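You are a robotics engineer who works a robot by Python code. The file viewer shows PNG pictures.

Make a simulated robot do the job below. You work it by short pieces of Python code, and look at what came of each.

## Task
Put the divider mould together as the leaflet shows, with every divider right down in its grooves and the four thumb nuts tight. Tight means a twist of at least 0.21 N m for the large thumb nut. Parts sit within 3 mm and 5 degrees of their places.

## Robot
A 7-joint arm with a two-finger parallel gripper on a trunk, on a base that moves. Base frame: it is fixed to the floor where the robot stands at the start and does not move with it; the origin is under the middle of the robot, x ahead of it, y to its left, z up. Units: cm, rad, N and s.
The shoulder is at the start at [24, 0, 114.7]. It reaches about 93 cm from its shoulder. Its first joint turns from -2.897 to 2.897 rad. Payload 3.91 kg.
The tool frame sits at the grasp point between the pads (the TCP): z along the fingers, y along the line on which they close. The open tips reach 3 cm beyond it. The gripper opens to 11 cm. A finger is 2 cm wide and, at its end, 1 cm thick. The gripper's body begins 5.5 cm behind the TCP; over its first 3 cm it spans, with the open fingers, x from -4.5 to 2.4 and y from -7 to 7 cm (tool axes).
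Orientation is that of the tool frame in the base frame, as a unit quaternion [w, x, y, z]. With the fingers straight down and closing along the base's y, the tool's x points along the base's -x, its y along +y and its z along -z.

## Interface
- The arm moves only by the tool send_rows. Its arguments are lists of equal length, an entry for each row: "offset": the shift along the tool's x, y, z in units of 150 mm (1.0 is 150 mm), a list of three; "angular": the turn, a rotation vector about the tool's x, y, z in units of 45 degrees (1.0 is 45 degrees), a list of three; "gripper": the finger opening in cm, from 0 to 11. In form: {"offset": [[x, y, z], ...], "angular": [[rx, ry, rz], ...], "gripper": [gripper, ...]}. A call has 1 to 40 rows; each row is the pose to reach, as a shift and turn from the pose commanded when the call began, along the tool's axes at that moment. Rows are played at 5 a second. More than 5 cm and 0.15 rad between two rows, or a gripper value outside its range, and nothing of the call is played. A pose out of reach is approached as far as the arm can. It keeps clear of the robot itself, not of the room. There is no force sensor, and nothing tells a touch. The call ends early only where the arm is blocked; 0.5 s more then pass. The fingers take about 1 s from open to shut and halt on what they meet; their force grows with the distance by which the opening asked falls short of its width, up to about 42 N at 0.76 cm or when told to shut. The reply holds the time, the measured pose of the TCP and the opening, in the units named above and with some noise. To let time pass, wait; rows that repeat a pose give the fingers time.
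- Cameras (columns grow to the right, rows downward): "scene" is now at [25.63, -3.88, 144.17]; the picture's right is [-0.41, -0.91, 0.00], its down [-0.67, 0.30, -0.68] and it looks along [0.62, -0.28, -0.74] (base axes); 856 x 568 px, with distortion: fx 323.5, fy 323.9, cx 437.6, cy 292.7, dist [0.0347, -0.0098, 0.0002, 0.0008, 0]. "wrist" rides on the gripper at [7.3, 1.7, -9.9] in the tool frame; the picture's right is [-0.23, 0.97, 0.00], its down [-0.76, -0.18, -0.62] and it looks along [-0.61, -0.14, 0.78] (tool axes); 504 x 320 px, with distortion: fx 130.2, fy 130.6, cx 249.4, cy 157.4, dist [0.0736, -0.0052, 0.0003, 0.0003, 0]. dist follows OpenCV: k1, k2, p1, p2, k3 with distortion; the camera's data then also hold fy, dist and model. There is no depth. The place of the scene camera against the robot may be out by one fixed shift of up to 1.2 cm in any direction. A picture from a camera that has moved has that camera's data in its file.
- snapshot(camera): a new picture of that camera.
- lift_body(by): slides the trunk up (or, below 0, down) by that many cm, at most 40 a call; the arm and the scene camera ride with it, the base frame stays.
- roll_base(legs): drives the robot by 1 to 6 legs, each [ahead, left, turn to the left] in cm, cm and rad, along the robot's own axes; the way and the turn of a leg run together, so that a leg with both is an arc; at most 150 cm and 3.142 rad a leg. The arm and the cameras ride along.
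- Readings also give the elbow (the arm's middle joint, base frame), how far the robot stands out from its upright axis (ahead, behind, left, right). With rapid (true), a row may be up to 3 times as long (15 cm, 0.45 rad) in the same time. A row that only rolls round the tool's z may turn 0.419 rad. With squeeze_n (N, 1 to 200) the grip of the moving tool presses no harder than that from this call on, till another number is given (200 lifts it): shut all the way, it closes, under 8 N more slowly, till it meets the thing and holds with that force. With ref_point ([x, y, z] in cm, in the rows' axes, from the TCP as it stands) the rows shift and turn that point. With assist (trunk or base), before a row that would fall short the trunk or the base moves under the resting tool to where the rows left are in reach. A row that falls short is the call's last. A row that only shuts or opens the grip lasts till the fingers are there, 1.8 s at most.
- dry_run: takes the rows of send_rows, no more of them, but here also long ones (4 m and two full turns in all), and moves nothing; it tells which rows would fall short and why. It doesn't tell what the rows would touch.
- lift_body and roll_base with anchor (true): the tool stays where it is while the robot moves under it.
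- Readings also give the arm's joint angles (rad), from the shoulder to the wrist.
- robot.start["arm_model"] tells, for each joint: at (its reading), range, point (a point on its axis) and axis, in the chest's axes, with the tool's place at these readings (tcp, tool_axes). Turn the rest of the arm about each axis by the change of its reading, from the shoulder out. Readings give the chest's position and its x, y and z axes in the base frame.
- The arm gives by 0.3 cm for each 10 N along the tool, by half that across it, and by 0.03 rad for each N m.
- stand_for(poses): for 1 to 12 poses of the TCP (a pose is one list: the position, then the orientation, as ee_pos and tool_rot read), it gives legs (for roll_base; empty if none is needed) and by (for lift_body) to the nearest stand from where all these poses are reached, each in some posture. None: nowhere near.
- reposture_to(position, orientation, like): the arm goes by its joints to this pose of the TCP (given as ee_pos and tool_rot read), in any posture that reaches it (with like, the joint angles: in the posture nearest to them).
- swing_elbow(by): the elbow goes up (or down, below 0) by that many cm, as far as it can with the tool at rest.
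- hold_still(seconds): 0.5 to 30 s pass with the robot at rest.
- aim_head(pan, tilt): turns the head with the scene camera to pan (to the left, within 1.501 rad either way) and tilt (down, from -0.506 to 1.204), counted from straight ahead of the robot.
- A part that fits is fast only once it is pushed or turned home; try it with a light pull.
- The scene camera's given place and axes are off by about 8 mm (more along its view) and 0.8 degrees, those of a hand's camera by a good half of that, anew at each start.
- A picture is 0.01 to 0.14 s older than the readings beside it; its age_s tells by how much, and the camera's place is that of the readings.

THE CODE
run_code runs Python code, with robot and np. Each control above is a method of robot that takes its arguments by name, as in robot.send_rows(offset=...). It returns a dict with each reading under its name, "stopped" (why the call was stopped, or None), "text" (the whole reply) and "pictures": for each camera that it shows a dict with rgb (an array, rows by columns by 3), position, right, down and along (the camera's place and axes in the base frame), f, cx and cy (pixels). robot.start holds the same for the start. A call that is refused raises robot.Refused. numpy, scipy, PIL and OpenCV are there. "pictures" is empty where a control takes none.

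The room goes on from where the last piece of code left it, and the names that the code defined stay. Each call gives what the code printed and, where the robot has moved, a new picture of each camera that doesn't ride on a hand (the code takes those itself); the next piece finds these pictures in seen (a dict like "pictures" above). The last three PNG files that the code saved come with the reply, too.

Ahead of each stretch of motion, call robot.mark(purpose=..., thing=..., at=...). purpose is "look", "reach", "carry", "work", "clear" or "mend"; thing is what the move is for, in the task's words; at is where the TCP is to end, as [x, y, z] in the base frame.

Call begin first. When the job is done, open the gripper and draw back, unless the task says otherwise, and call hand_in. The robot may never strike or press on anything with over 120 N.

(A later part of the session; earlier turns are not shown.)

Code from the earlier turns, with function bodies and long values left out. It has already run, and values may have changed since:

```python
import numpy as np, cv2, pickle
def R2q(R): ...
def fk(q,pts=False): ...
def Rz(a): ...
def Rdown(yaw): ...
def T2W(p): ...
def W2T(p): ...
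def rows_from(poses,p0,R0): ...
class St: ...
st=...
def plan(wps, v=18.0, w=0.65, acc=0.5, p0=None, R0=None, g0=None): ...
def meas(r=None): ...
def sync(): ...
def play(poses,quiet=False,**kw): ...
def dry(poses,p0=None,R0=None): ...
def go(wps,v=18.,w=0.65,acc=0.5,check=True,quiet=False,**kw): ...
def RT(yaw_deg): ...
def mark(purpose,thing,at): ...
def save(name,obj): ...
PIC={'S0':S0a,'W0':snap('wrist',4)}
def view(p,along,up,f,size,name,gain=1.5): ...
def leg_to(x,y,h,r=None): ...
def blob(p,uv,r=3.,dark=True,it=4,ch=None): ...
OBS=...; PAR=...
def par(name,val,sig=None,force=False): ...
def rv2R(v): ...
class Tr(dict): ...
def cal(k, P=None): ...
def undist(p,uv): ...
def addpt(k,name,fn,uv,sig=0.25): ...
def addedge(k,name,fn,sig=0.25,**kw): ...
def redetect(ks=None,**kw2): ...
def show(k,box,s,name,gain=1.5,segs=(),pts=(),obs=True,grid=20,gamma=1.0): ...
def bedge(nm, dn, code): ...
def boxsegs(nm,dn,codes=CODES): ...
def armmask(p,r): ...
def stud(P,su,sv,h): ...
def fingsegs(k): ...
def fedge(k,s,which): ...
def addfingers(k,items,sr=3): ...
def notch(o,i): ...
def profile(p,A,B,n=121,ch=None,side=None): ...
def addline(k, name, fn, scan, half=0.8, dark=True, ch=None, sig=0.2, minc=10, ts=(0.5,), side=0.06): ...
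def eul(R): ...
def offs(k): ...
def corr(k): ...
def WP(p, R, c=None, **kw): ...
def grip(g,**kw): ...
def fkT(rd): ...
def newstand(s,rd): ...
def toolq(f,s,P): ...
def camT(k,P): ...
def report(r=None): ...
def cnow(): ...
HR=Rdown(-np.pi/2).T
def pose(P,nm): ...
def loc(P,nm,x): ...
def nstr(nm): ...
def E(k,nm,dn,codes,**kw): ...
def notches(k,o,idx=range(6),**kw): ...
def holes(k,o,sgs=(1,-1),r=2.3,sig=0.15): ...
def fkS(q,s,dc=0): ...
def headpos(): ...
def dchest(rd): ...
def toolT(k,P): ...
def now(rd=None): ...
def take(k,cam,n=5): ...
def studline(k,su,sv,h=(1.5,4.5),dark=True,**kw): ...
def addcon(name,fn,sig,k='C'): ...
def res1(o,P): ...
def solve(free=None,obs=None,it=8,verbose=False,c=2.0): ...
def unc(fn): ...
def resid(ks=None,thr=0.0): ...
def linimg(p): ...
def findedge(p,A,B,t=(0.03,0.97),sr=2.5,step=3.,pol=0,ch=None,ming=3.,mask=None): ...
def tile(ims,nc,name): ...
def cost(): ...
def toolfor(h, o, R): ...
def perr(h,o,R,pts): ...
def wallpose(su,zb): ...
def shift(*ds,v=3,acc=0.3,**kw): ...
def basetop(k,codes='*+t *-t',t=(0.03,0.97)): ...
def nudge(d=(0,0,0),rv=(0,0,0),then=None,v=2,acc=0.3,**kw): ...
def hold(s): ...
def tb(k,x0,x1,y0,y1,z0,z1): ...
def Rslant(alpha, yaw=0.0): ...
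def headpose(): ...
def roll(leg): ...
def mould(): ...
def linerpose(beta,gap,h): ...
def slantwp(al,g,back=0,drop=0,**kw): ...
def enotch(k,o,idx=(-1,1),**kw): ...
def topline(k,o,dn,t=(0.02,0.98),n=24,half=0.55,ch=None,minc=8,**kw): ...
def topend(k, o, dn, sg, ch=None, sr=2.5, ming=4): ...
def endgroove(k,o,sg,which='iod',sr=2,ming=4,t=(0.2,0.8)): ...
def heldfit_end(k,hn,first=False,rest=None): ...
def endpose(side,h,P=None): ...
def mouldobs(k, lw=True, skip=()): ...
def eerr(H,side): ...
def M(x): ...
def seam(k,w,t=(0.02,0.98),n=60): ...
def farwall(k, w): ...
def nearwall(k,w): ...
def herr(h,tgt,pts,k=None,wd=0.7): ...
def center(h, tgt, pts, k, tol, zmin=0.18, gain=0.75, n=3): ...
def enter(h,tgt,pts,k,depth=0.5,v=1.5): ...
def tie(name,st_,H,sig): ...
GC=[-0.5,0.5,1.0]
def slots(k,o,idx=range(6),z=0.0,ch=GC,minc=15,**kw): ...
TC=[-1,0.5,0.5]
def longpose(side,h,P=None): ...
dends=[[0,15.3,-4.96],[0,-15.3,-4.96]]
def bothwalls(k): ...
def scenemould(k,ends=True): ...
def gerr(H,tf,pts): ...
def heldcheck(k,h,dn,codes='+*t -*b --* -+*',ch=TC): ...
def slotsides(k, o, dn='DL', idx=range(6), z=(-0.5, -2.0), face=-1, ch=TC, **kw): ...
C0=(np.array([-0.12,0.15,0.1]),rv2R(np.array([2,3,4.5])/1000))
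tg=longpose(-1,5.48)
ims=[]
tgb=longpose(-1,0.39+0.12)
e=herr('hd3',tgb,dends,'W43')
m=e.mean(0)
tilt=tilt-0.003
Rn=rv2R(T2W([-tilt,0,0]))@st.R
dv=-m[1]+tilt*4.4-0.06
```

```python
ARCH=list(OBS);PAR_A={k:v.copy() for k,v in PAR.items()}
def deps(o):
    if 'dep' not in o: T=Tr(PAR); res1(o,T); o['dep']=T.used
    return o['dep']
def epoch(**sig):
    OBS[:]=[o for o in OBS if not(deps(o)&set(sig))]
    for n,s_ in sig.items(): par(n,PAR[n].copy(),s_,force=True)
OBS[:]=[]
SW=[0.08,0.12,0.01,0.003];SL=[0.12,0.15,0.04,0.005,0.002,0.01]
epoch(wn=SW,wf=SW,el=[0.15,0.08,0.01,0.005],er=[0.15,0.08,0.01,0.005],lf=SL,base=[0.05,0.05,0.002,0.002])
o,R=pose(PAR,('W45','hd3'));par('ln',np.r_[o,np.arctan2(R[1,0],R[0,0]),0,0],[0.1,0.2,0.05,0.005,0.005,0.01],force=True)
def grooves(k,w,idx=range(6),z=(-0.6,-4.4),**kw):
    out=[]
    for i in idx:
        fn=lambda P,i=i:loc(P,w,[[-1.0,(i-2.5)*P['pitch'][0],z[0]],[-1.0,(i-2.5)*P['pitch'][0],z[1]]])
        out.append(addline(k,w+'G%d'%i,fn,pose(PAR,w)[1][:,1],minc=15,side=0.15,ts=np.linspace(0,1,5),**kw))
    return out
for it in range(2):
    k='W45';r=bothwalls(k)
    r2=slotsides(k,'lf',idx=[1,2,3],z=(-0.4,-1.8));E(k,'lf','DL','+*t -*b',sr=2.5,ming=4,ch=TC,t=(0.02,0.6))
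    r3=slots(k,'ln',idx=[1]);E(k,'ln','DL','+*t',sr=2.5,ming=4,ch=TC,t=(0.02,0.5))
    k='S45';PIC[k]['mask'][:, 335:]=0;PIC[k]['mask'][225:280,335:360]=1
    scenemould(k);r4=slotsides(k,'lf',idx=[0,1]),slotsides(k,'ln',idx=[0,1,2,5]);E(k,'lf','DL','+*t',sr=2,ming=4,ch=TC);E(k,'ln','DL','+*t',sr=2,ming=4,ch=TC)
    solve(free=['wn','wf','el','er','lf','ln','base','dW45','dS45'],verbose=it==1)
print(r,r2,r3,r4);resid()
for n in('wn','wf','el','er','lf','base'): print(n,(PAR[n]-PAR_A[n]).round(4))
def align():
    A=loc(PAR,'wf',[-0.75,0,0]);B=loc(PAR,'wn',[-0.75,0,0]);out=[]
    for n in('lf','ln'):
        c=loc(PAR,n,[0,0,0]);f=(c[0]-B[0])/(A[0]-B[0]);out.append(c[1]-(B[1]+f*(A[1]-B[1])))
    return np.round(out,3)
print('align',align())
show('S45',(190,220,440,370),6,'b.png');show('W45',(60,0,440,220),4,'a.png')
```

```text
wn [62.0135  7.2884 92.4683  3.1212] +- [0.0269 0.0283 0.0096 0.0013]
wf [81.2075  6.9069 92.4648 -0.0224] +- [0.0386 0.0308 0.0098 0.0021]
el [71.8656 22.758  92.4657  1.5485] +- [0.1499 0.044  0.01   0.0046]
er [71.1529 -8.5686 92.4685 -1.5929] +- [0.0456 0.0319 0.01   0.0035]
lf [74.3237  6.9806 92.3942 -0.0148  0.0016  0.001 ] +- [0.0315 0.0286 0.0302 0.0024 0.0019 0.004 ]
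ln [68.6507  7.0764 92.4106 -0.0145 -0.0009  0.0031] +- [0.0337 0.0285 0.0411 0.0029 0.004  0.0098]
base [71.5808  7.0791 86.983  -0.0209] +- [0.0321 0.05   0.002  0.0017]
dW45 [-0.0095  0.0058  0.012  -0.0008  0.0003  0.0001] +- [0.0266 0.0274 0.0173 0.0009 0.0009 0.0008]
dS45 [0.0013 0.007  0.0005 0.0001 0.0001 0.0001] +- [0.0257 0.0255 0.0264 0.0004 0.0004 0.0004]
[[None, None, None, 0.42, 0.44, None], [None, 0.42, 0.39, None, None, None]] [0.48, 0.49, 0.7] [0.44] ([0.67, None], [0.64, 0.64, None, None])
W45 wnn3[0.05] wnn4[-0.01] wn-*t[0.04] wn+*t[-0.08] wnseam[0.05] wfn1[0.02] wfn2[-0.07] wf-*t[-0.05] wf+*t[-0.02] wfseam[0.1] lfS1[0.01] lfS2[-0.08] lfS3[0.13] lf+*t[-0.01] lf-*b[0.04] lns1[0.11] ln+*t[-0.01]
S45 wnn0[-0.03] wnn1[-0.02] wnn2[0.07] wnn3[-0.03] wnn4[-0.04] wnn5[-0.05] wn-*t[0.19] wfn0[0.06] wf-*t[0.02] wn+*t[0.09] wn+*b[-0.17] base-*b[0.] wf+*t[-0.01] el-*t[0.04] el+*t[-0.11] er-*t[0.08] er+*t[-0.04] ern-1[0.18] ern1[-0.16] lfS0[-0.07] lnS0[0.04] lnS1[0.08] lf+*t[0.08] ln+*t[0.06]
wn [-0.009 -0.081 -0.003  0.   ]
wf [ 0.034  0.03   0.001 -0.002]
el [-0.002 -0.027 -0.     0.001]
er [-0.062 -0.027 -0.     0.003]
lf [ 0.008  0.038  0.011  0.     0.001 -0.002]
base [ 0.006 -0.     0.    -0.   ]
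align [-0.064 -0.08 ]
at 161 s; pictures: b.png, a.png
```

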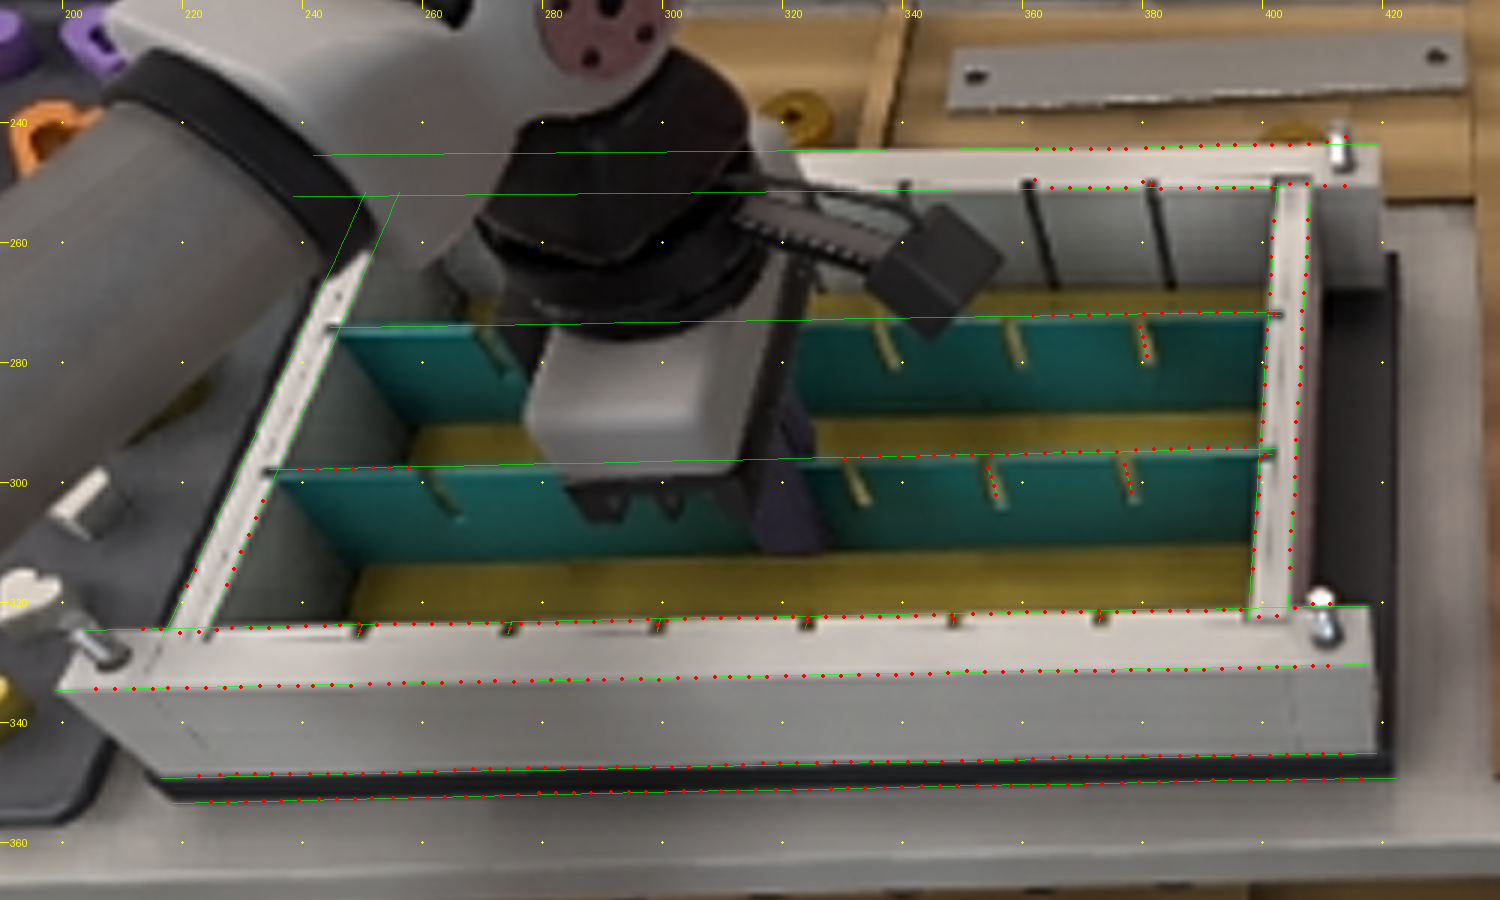

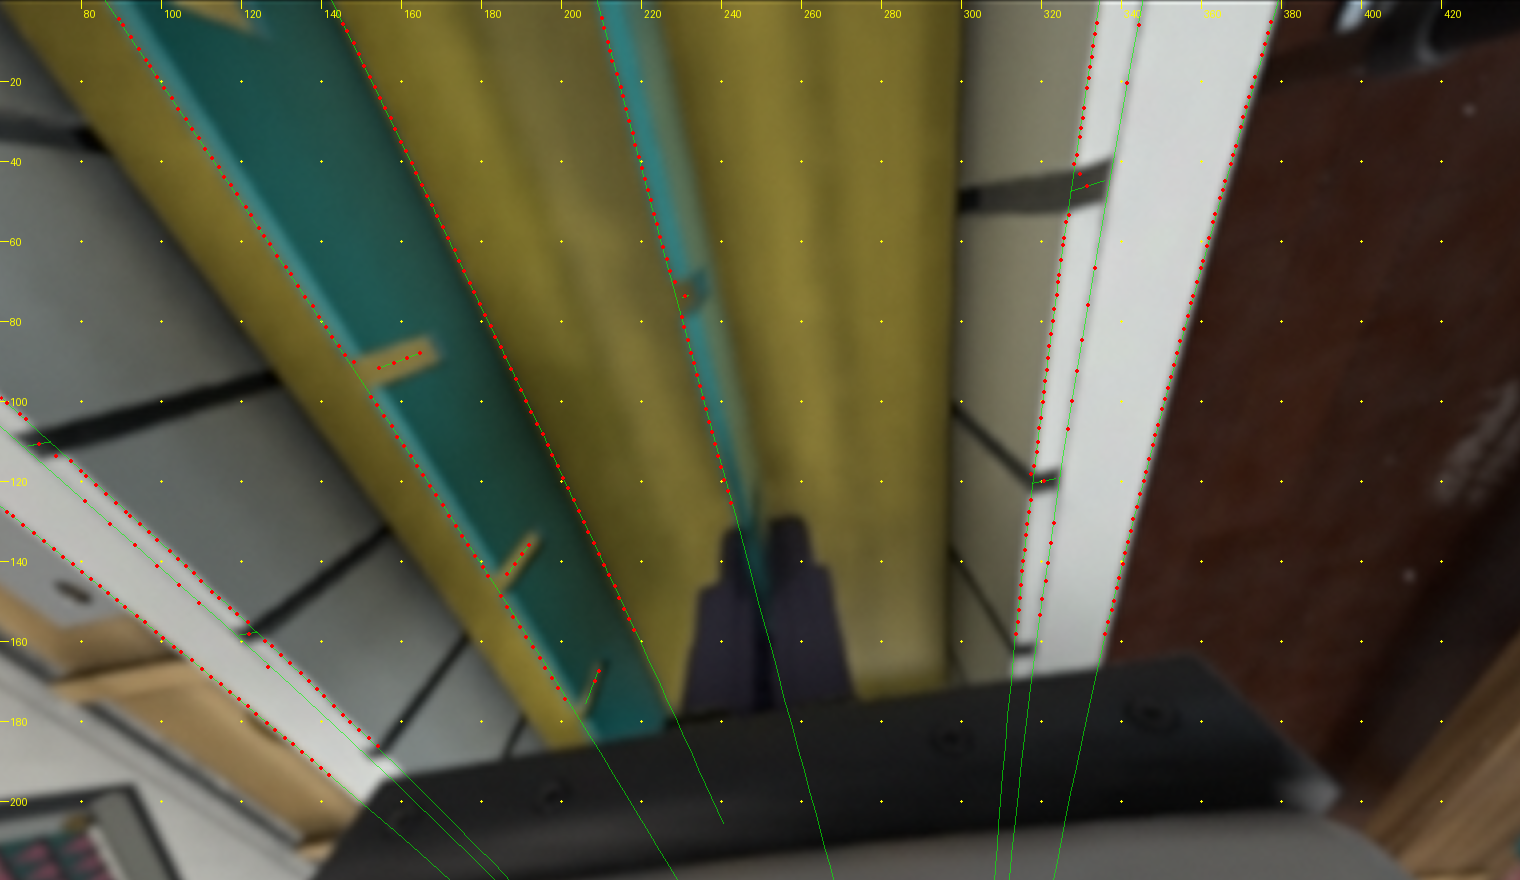

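```python
shift([0.02,0.05,0.04],v=0.6)
take('W46','wrist');k='W46';bothwalls(k);slotsides(k,'lf',idx=[1,2,3],z=(-0.4,-1.8));solve(free=['dW46'])
print(toolT('W46',PAR)[0]-toolT('W45',PAR)[0], loc(PAR,('W46','hd3'),[0,0,-1])-loc(PAR,('W45','hd3'),[0,0,-1]));resid(['W46'])
```

```text
t 161.8 tool [68.593  7.321 91.931] yaw -90.72 [-20.1   1.4] | act-cmd [-0.222  0.092  0.143] [0.3 2.8 1.9] dq [-5.3  2.3 -2.2  3.7 -4.3  3.7 -0.4] | gap 0.21 q [-1.536, 1.503, 1.559, 2.047, 1.607, 1.604, 1.073] cz 113.41 
[-0.027 -0.001  0.035] [-0.027 -0.003  0.036]
W46 wnn3[0.01] wnn4[0.1] wn-*t[0.05] wn+*t[-0.08] wnseam[0.1] wfn1[0.14] wfn2[0.07] wf-*t[-0.09] wf+*t[-0.05] wfseam[0.08] lfS1[0.05] lfS2[0.] lfS3[-0.13]
at 162 s; pictures: scene
```

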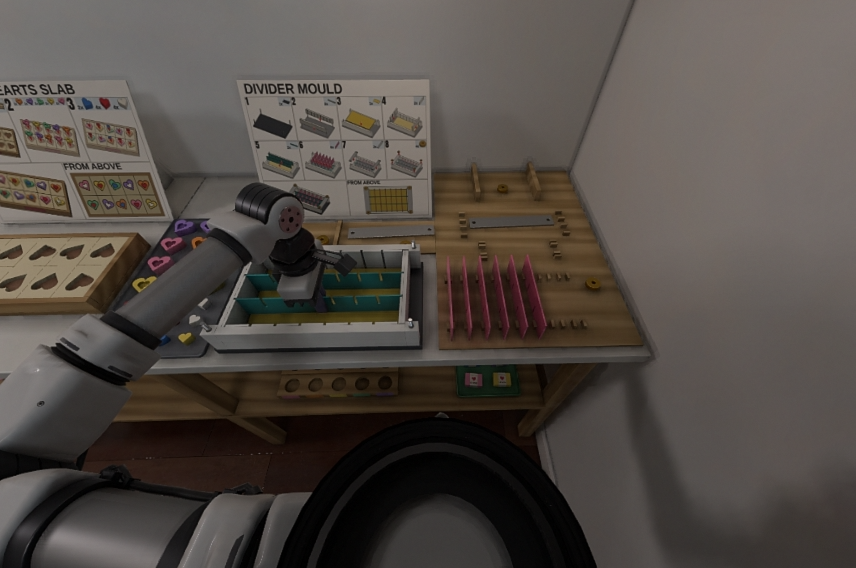

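```python
PC=[1,-0.8,0.0]
for c in('c1','c2','c3','c4','c5','c6'):
    print(c,topline('S45',c,'CD',ch=[1,1,1],half=0.5),topend('S45',c,'CD',1,ch=PC),topend('S45',c,'CD',-1,ch=PC),[(o['name'],round(float(np.median(res1(o,PAR))),2)) for o in OBS if o['k']=='S45' and o['name'].startswith(c)])
show('S45',(430,245,560,350),9,'a.png')
OBS[:]=[o for o in OBS if not(o['k']=='S45' and o['name'][0]=='c')]
d=PAR['c1'];yaw=np.degrees(d[3])-90
w=[dict(p=st.p+T2W([0,0,5.8]),g=1.7,r=2.5,v=14),WP([d[0],d[1]+3,98],yaw,C0,r=3),WP([d[0],d[1],97],yaw,C0,r=1,v=10),WP([d[0],d[1],94.6],yaw,C0,v=8)]
print(dry(plan(w,g0=1.7,w=0.7)))
r=robot.snapshot(camera='wrist');print(r.keys());print([robot.snapshot(camera='wrist').get('joint angles') for i in range(4)])
```

```text
c1 0.4 2 2 [('c1top', 0.88), ('c1end1', 0.06), ('c1end-1', -0.14)]
c2 0.35 2 2 [('c2top', 0.6), ('c2end1', 0.07), ('c2end-1', -0.73)]
c3 0.35 2 2 [('c3top', 0.46), ('c3end1', -0.19), ('c3end-1', -0.73)]
c4 0.35 2 2 [('c4top', 0.38), ('c4end1', 0.0), ('c4end-1', -0.44)]
c5 0.36 2 2 [('c5top', 0.3), ('c5end1', -0.32), ('c5end-1', -0.47)]
c6 0.35 2 2 [('c6top', 0.21), ('c6end1', 0.23), ('c6end-1', -0.52)]
every row is in reach
dict_keys(['stopped', 'text', 'taken', 'pictures'])
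[None, None, None, None]
at 162 s; pictures: scene, a.png
```

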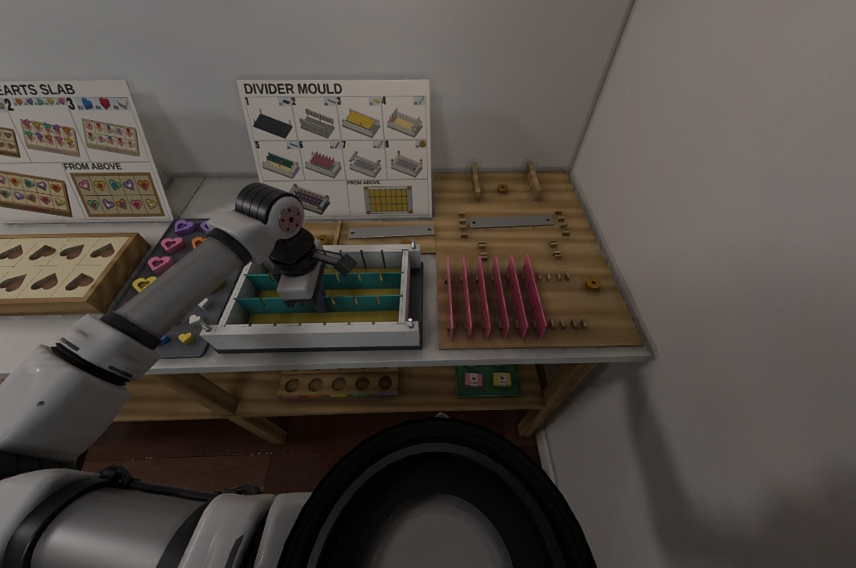

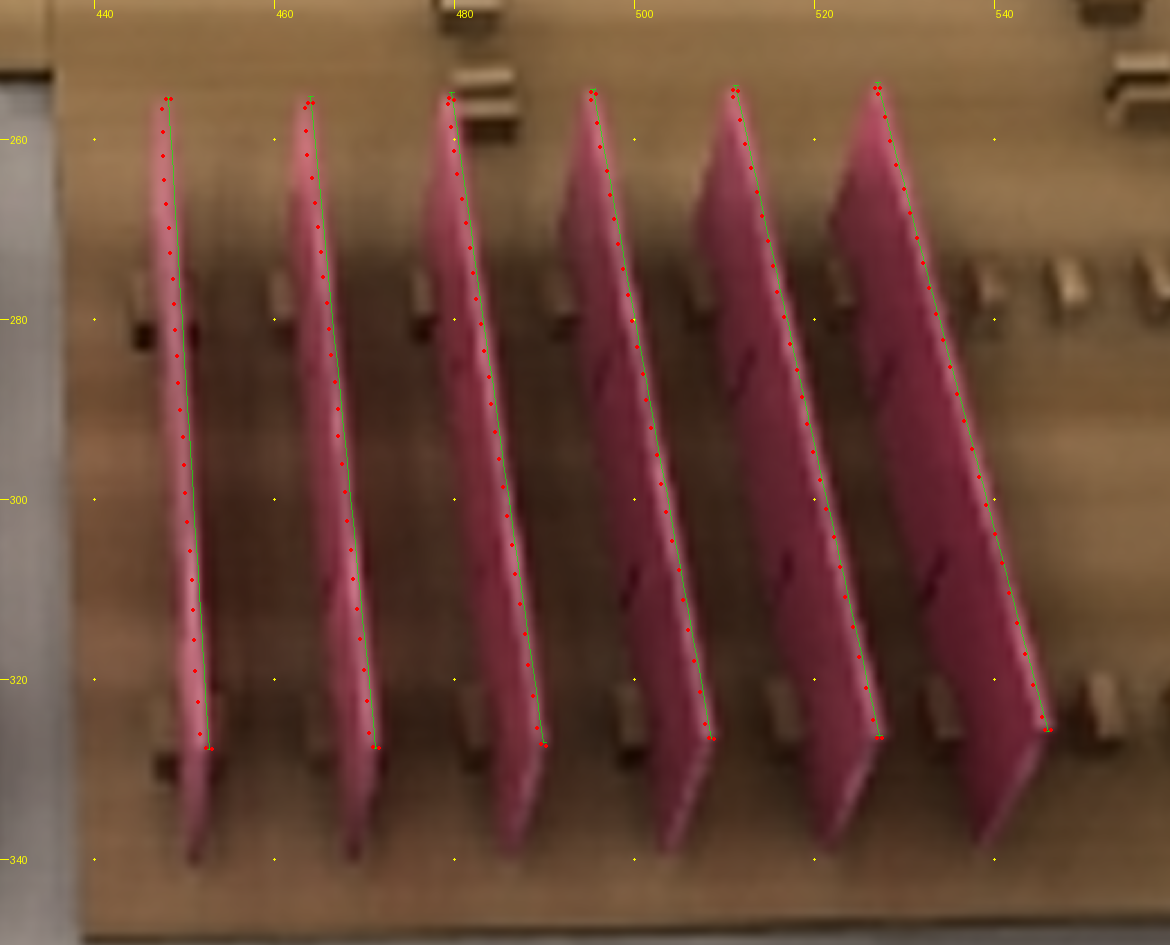

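```python
mark('clear','long divider',st.p+T2W([0,0,5.8]))
grip(1.7)
take('W47','wrist')
mark('reach','cross divider',T2W([d[0],d[1],90.15]))
w=[dict(p=st.p+T2W([0,0,5.8]),g=1.7,r=2.5,v=14),WP([d[0],d[1]+3,98],yaw,C0,r=3),WP([d[0],d[1],97],yaw,C0,r=1,v=10),WP([d[0],d[1],94.6],yaw,C0,v=8)]
go(w,w=0.7)
take('W48','wrist');take('S48','scene',8)
show('W48',(0,0,504,220),3,'a.png',segs=sum([boxsegs(c,'CD',['+*t','-*t','*+t','*-t']) for c in('c1','c2','c3')],[]))
show('S48',(190,220,440,370),6,'b.png',obs=False)
show('W47',(60,0,440,220),4,'c.png',segs=boxsegs('ln','DL',['+*t','-*t']))
```

```text
t 162.6 tool [68.573  7.317 91.941] yaw -90.72 [-20.1   1.4] | act-cmd [-0.242  0.088  0.153] [0.3 2.8 1.9] dq [-5.7  2.4 -2.4  4.4 -4.5  3.8 -0.6] | gap 1.74 q [-1.536, 1.503, 1.559, 2.047, 1.607, 1.604, 1.073] cz 113.42 
t 166.8 tool [ 70.991 -17.887  94.536] yaw -0.73 [ 1.8 -1.2] | act-cmd [-0.036 -0.027  0.036] [3.8 1.8 4.1] dq [ 2.8  2.1  0.2 -0.5 -1.9  2.9 -6.3] | gap 1.74 q [-0.967, 1.649, 1.574, 2.147, 1.508, 1.527, -1.166] cz 113.52
at 167 s; pictures: scene, a.png, b.png, c.png
```

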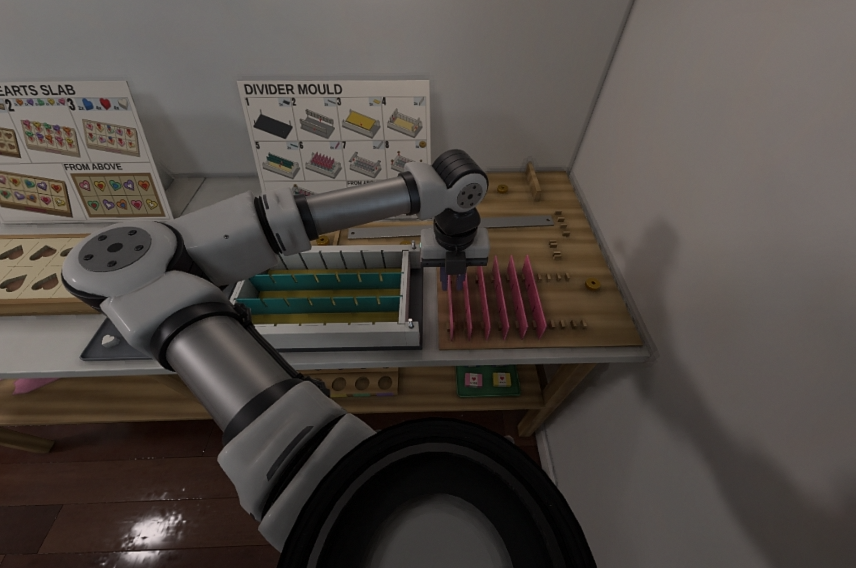

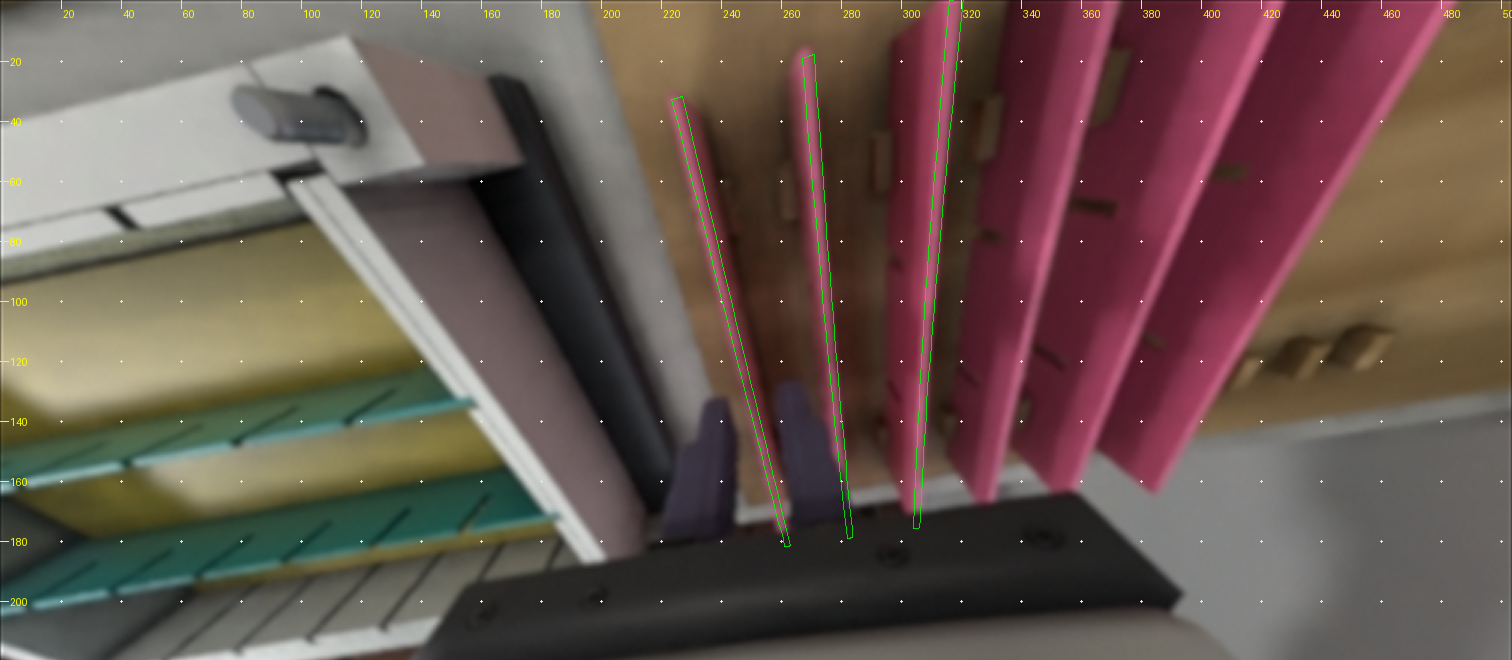

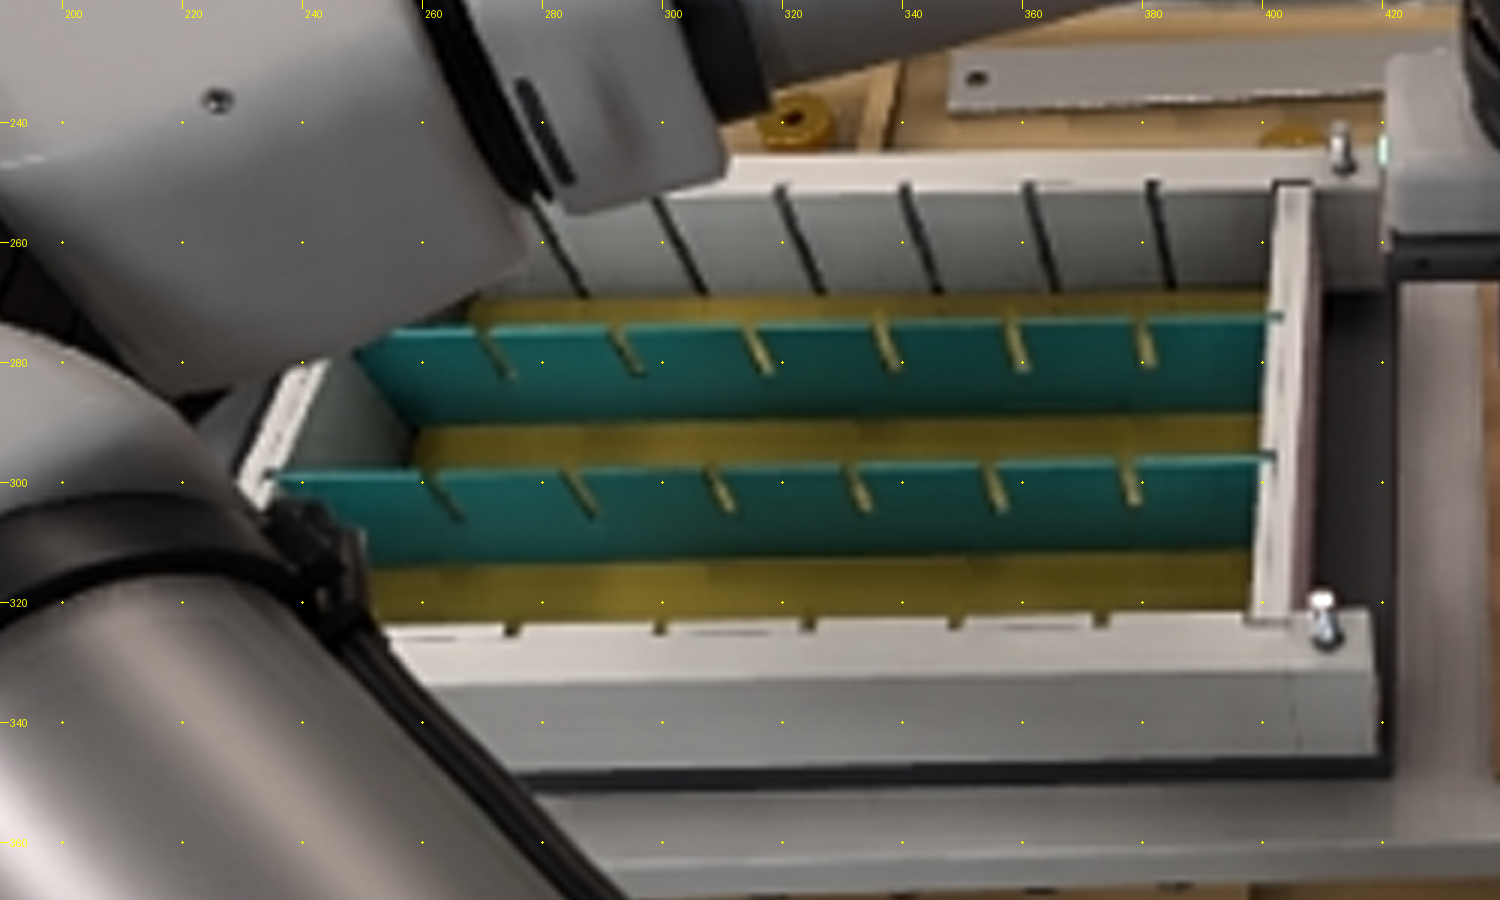

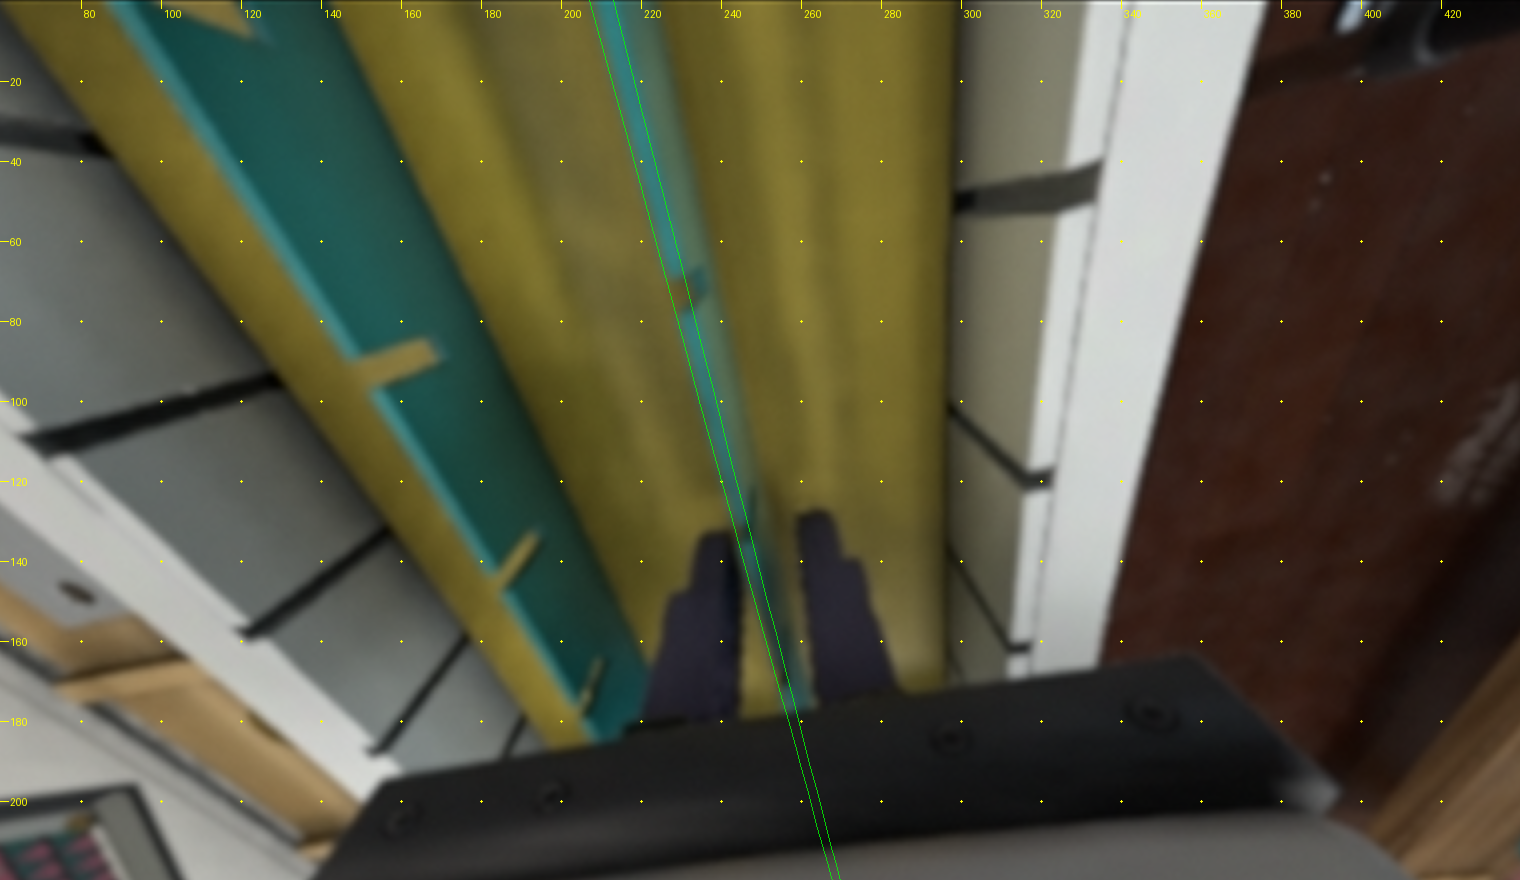

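```python
MP=['wn','wf','el','er','lf','ln']
def newepoch(sw=(0.06,0.1,0.01,0.002),sl=(0.1,0.12,0.03,0.004,0.002,0.01)):
    epoch(wn=sw,wf=sw,el=[0.12,0.06,0.01,0.004],er=[0.12,0.06,0.01,0.004],lf=sl,ln=sl)
newepoch();OBS[:]=[]
def scene2(k,idx=range(6)):
    mouldobs(k);E(k,'wn','LW','+*t +*b',sr=2,ming=4);E(k,'base','BD','-*b',sr=2,ming=6);E(k,'wf','LW','+*t',sr=2,ming=4)
    for e in('el','er'): E(k,e,'ED','-*t +*t',sr=1.5,ming=4,t=(0.1,0.9))
    for n in('lf','ln'): slotsides(k,n,idx=idx);E(k,n,'DL','+*t -*b',sr=2,ming=4,ch=TC,t=(0.08,0.95))
def cslots(k,o,sg=(1,-1),z=(-3.0,-4.6),ch=[1,0,0],**kw):
    out=[]
    for s_ in sg:
        fn=lambda P,s_=s_:loc(P,o,[[0,s_*P['p2'][0]/2,z[0]],[0,s_*P['p2'][0]/2,z[1]]])
        out.append(addline(k,nstr(o)+'S%d'%s_,fn,pose(PAR,o)[1][:,1],ch=ch,minc=10,side=0.1,ts=np.linspace(0,1,4),**kw))
    return out
for c in('c1','c2','c3','c4','c5','c6'): par(c,PAR[c].copy(),[0.12,0.15,0.02,0.004,0.01,0.001],force=True)
print(pose(PAR,'c1'))
PIC['S48']['mask'][235:330,330:420]=0
for it in range(2):
    k='W47';bothwalls(k);slotsides(k,'lf',idx=[1,2,3],z=(-0.4,-1.8));E(k,'lf','DL','+*t -*b',sr=2.5,ming=4,ch=TC,t=(0.02,0.6));slots(k,'ln',idx=[1]);E(k,'ln','DL','+*t',sr=3,ming=4,ch=TC,t=(0.02,0.5))
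    scene2('S48')
    k='W48';E(k,'wf','LW','-*t +*t *-t',sr=2.5,ming=4);notches(k,'wf',idx=[0]);E(k,'er','ED','-*t +*t',sr=2,ming=4,t=(0.1,0.9))
    for n in('lf','ln'): topline(k,n,'DL',t=(0.03,0.45),ch=GC)
    E(k,'c1','CD','+*t',sr=3,ming=4,ch=PC);E(k,'c2','CD','-*t',sr=3,ming=4,ch=PC);E(k,'c3','CD','-*t',sr=3,ming=4,ch=PC)
    for c in('c4','c5','c6'): E(k,c,'CD','-*t',sr=3,ming=4,ch=PC);cslots(k,c)
    for c in('c1','c2'): topend(k,c,'CD',-1,ch=PC,sr=3)
    solve(free=MP+['base','dW47','dS48','dW48','c1','c2','c3','c4','c5','c6'],verbose=it==1)
resid();print('align',align())
show('W48',(0,0,504,220),3,'a.png');show('S48',(190,220,440,370),6,'b.png')
```

```text
(array([ 70.907, -17.71 ,  90.652]), array([[ 0.012, -1.   ,  0.   ],
       [ 1.   ,  0.012,  0.   ],
       [ 0.   ,  0.   ,  1.   ]]))
wn [62.0002  7.274  92.4701  3.121 ] +- [0.0238 0.025  0.0095 0.0013]
wf [81.1909  6.8893 92.4637 -0.0222] +- [0.0275 0.0245 0.0091 0.0013]
el [71.8656 22.758  92.4657  1.5485] +- [0.12  0.06  0.01  0.004]
er [71.1519 -8.5811 92.4682 -1.5916] +- [0.1199 0.0253 0.0097 0.0024]
lf [74.3295  6.9702 92.3826 -0.0157  0.0025  0.0032] +- [0.0246 0.024  0.019  0.0016 0.0016 0.0036]
ln [68.5966  7.0427 92.4019 -0.0126  0.0002  0.0145] +- [0.0233 0.0246 0.022  0.0015 0.0017 0.0065]
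base [71.5894  7.0789 86.983  -0.0207] +- [0.0317 0.05   0.002  0.0018]
dW47 [ 0.0023 -0.0264 -0.0338  0.0001  0.0001 -0.0002] +- [0.022  0.0234 0.0158 0.0009 0.0009 0.0008]
dS48 [ 0.0053  0.0055 -0.009  -0.      0.     -0.0001] +- [0.0252 0.0245 0.0261 0.0004 0.0004 0.0004]
dW48 [-0.0641 -0.0117  0.0008  0.001  -0.0001  0.0005] +- [0.0244 0.0251 0.0217 0.0009 0.0009 0.0008]
c1 [ 70.9087 -17.5915  90.6522   1.557    0.       0.    ] +- [0.0274 0.0316 0.02   0.0031 0.01   0.001 ]
c2 [ 70.8852 -21.0015  90.6521   1.5583  -0.       0.    ] +- [0.0281 0.0328 0.02   0.0031 0.01   0.001 ]
c3 [ 70.7924 -24.3798  90.6486   1.5579   0.      -0.    ] +- [0.12   0.0343 0.02   0.0028 0.01   0.001 ]
c4 [ 70.8337 -27.763   90.6537   1.5572   0.0031  -0.    ] +- [0.0363 0.0377 0.0199 0.0028 0.0095 0.001 ]
c5 [ 70.8122 -31.1509  90.661    1.5552   0.0077  -0.    ] +- [0.0345 0.0412 0.0194 0.0028 0.0083 0.001 ]
c6 [ 70.7804 -34.542   90.6597   1.5565   0.0047  -0.    ] +- [0.0358 0.0477 0.0193 0.0029 0.0092 0.001 ]
W47 wnn3[-0.] wnn4[0.07] wn-*t[0.1] wn+*t[-0.07] wnseam[0.04] wfn1[-0.03] wfn2[-0.04] wf-*t[-0.07] wf+*t[-0.06] wfseam[0.08] lfS1[-0.] lfS2[0.06] lf+*t[-0.07] lf-*b[0.08] lns1[0.31] ln+*t[0.14]
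S48 wnn2[-0.03] wnn3[-0.09] wnn4[-0.13] wnn5[-0.02] wn-*t[0.08] wfn0[0.05] wfn1[-0.01] wfn2[0.05] wf-*t[0.16] wn+*t[-0.08] wn+*b[-0.25] base-*b[0.04] wf+*t[-0.04] er-*t[0.07] er+*t[-0.04] lfS0[-0.09] lfS1[0.] lfS2[-0.05] lfS3[-0.11] lfS4[0.09] lf+*t[0.23] lf-*b[-0.15] lnS0[-0.01] lnS1[0.06] lnS2[0.01] lnS3[0.06] lnS4[0.02] lnS5[0.09] ln+*t[-0.11] ln-*b[-0.02]
W48 wf-*t[0.11] wf+*t[-0.1] wf*-t[-0.] wfn0[0.03] er-*t[0.01] er+*t[-0.03] lftop[0.05] lntop[0.05] c1+*t[0.03] c2-*t[-0.01] c3-*t[0.02] c4-*t[-0.02] c4S1[-0.89] c4S-1[0.03] c5-*t[-0.06] c5S1[-0.12] c5S-1[0.13] c6-*t[-0.03] c6S1[-0.18] c6S-1[0.12] c1end-1[0.] c2end-1[0.02]
align [-0.058 -0.099]
at 167 s; pictures: a.png, b.png
```

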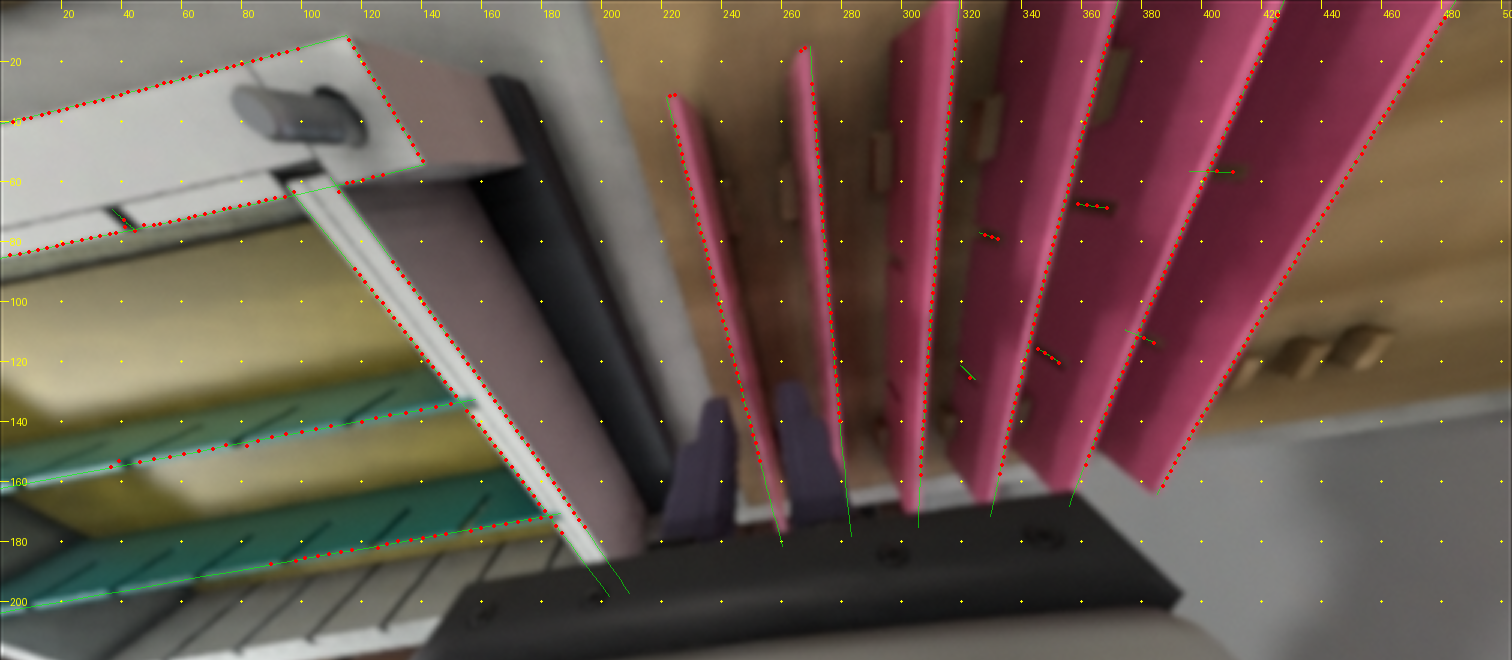

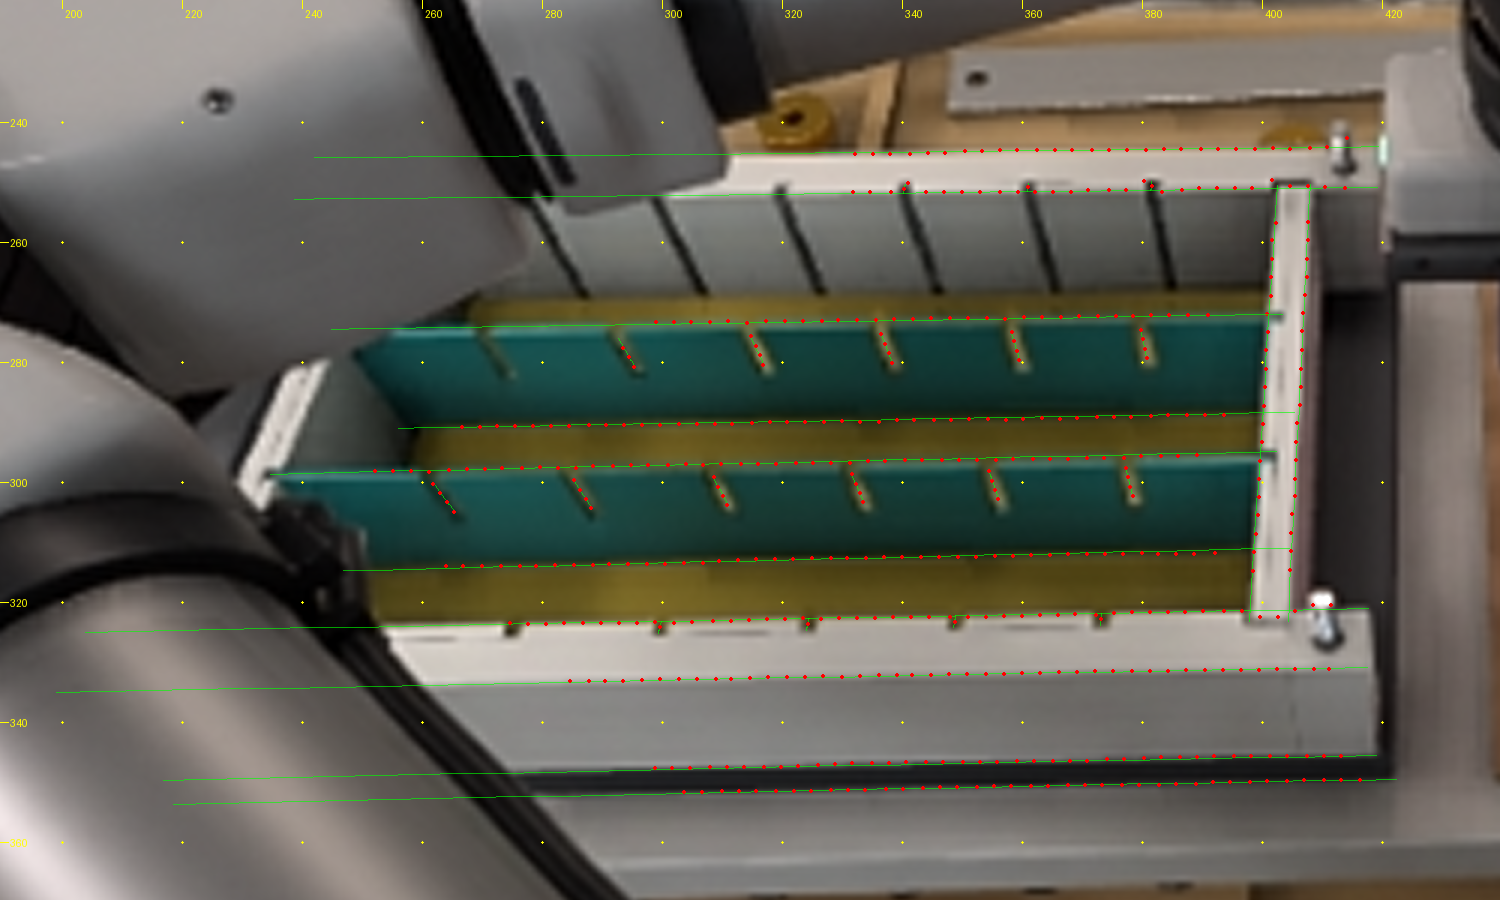

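```python
def pickcross(c,kh,kg,h,drift=(0,0,0)):
    d=PAR[c];o=toolT(kh,PAR)[0];e=np.array([d[0],d[1],90.12])-o-np.array(drift)
    go([dict(p=st.p+T2W([e[0],e[1],-1.5]),r=1),dict(p=st.p+T2W(e))],v=7,acc=0.35,check=False,quiet=True)
    grip(0,squeeze_n=40)
    take(kg,'wrist');o,R=toolT(kg,PAR);q=(R@HR).T@(d[:3]-o)
    par(h,[0,q[1],q[2],0,0,0],[0.03,0.2,0.2,0.004,0.01,0.004],force=True);H=(kg,h)
    addcon(h+'rest',lambda P:loc(P,H,[[0,5,0],[0,-5,0]])[:,2]-P[c][2],0.04)
    addcon(h+'u',lambda P:loc(P,H,[0,0,0])[0]-P[c][0],0.03)
    addcon(h+'mid',lambda P:P[h][0]-P[h][5]*1.8,0.02)
    return H
H=pickcross('c1','W48','W49','hc1',drift=(-0.05,0.1,0))
k='W49'
for it in range(2):
    E(k,H,'CD','+*t -*b',sr=2.5,ming=4,ch=PC);print(topend(k,H,'CD',-1,ch=PC,sr=3))
    E(k,'wf','LW','-*t +*t *-t',sr=2.5,ming=4);E(k,'er','ED','-*t +*t',sr=2,ming=4,t=(0.1,0.9))
    for c in('c2','c3','c4'): E(k,c,'CD','-*t',sr=3,ming=4,ch=PC)
    for c in('c3','c4'): cslots(k,c)
    solve(free=['hc1','dW49','dW48','c1','c2','c3','c4'],verbose=it==1)
resid(['W49'])
show('W49',(0,0,504,220),3,'a.png')
```

```text
t 169.0 tool [ 70.866 -17.564  90.216] yaw -0.76 [ 2.6 -0.9] | act-cmd [-0.192  0.089  0.133] [4.6 2.1 3.6] dq [-2.   3.6 -1.7  5.2 -3.7  4.6 -6.5] | gap 0.21 q [-0.97, 1.602, 1.67, 2.149, 1.6, 1.473, -1.166] cz 113.52 
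2
2
hc1 [-0.0072 -0.0104  0.4727 -0.001   0.002  -0.0071] +- [0.014  0.0108 0.0347 0.0023 0.0048 0.0031]
dW49 [ 0.0341 -0.0158 -0.0441  0.0003 -0.0005  0.0015] +- [0.0074 0.0098 0.0099 0.0009 0.0009 0.0006]
dW48 [-0.0654 -0.01    0.0003  0.001  -0.0002  0.0004] +- [0.0065 0.0096 0.0077 0.0006 0.0009 0.0003]
c1 [ 70.9083 -17.5899  90.6495   1.5569   0.       0.    ] +- [0.0127 0.0224 0.0198 0.0031 0.01   0.001 ]
c2 [ 70.8839 -21.0016  90.652    1.5586  -0.       0.    ] +- [0.0137 0.0176 0.0199 0.0024 0.01   0.001 ]
c3 [ 70.8414 -24.364   90.656    1.555    0.0105   0.    ] +- [0.0279 0.0169 0.0193 0.002  0.0074 0.001 ]
c4 [ 70.8571 -27.7422  90.6692   1.5541   0.0174   0.0001] +- [0.0194 0.0196 0.0188 0.0023 0.0075 0.001 ]
W49 hc1+*t[-0.14] hc1-*b[0.63] hc1end-1[0.] wf-*t[0.08] wf*-t[0.06] er-*t[0.09] er+*t[-0.08] c2-*t[0.02] c3-*t[-0.06] c4-*t[-0.11] c3S1[-0.13] c3S-1[0.05] c4S1[-0.28] c4S-1[0.05]
at 169 s; pictures: scene, a.png
```

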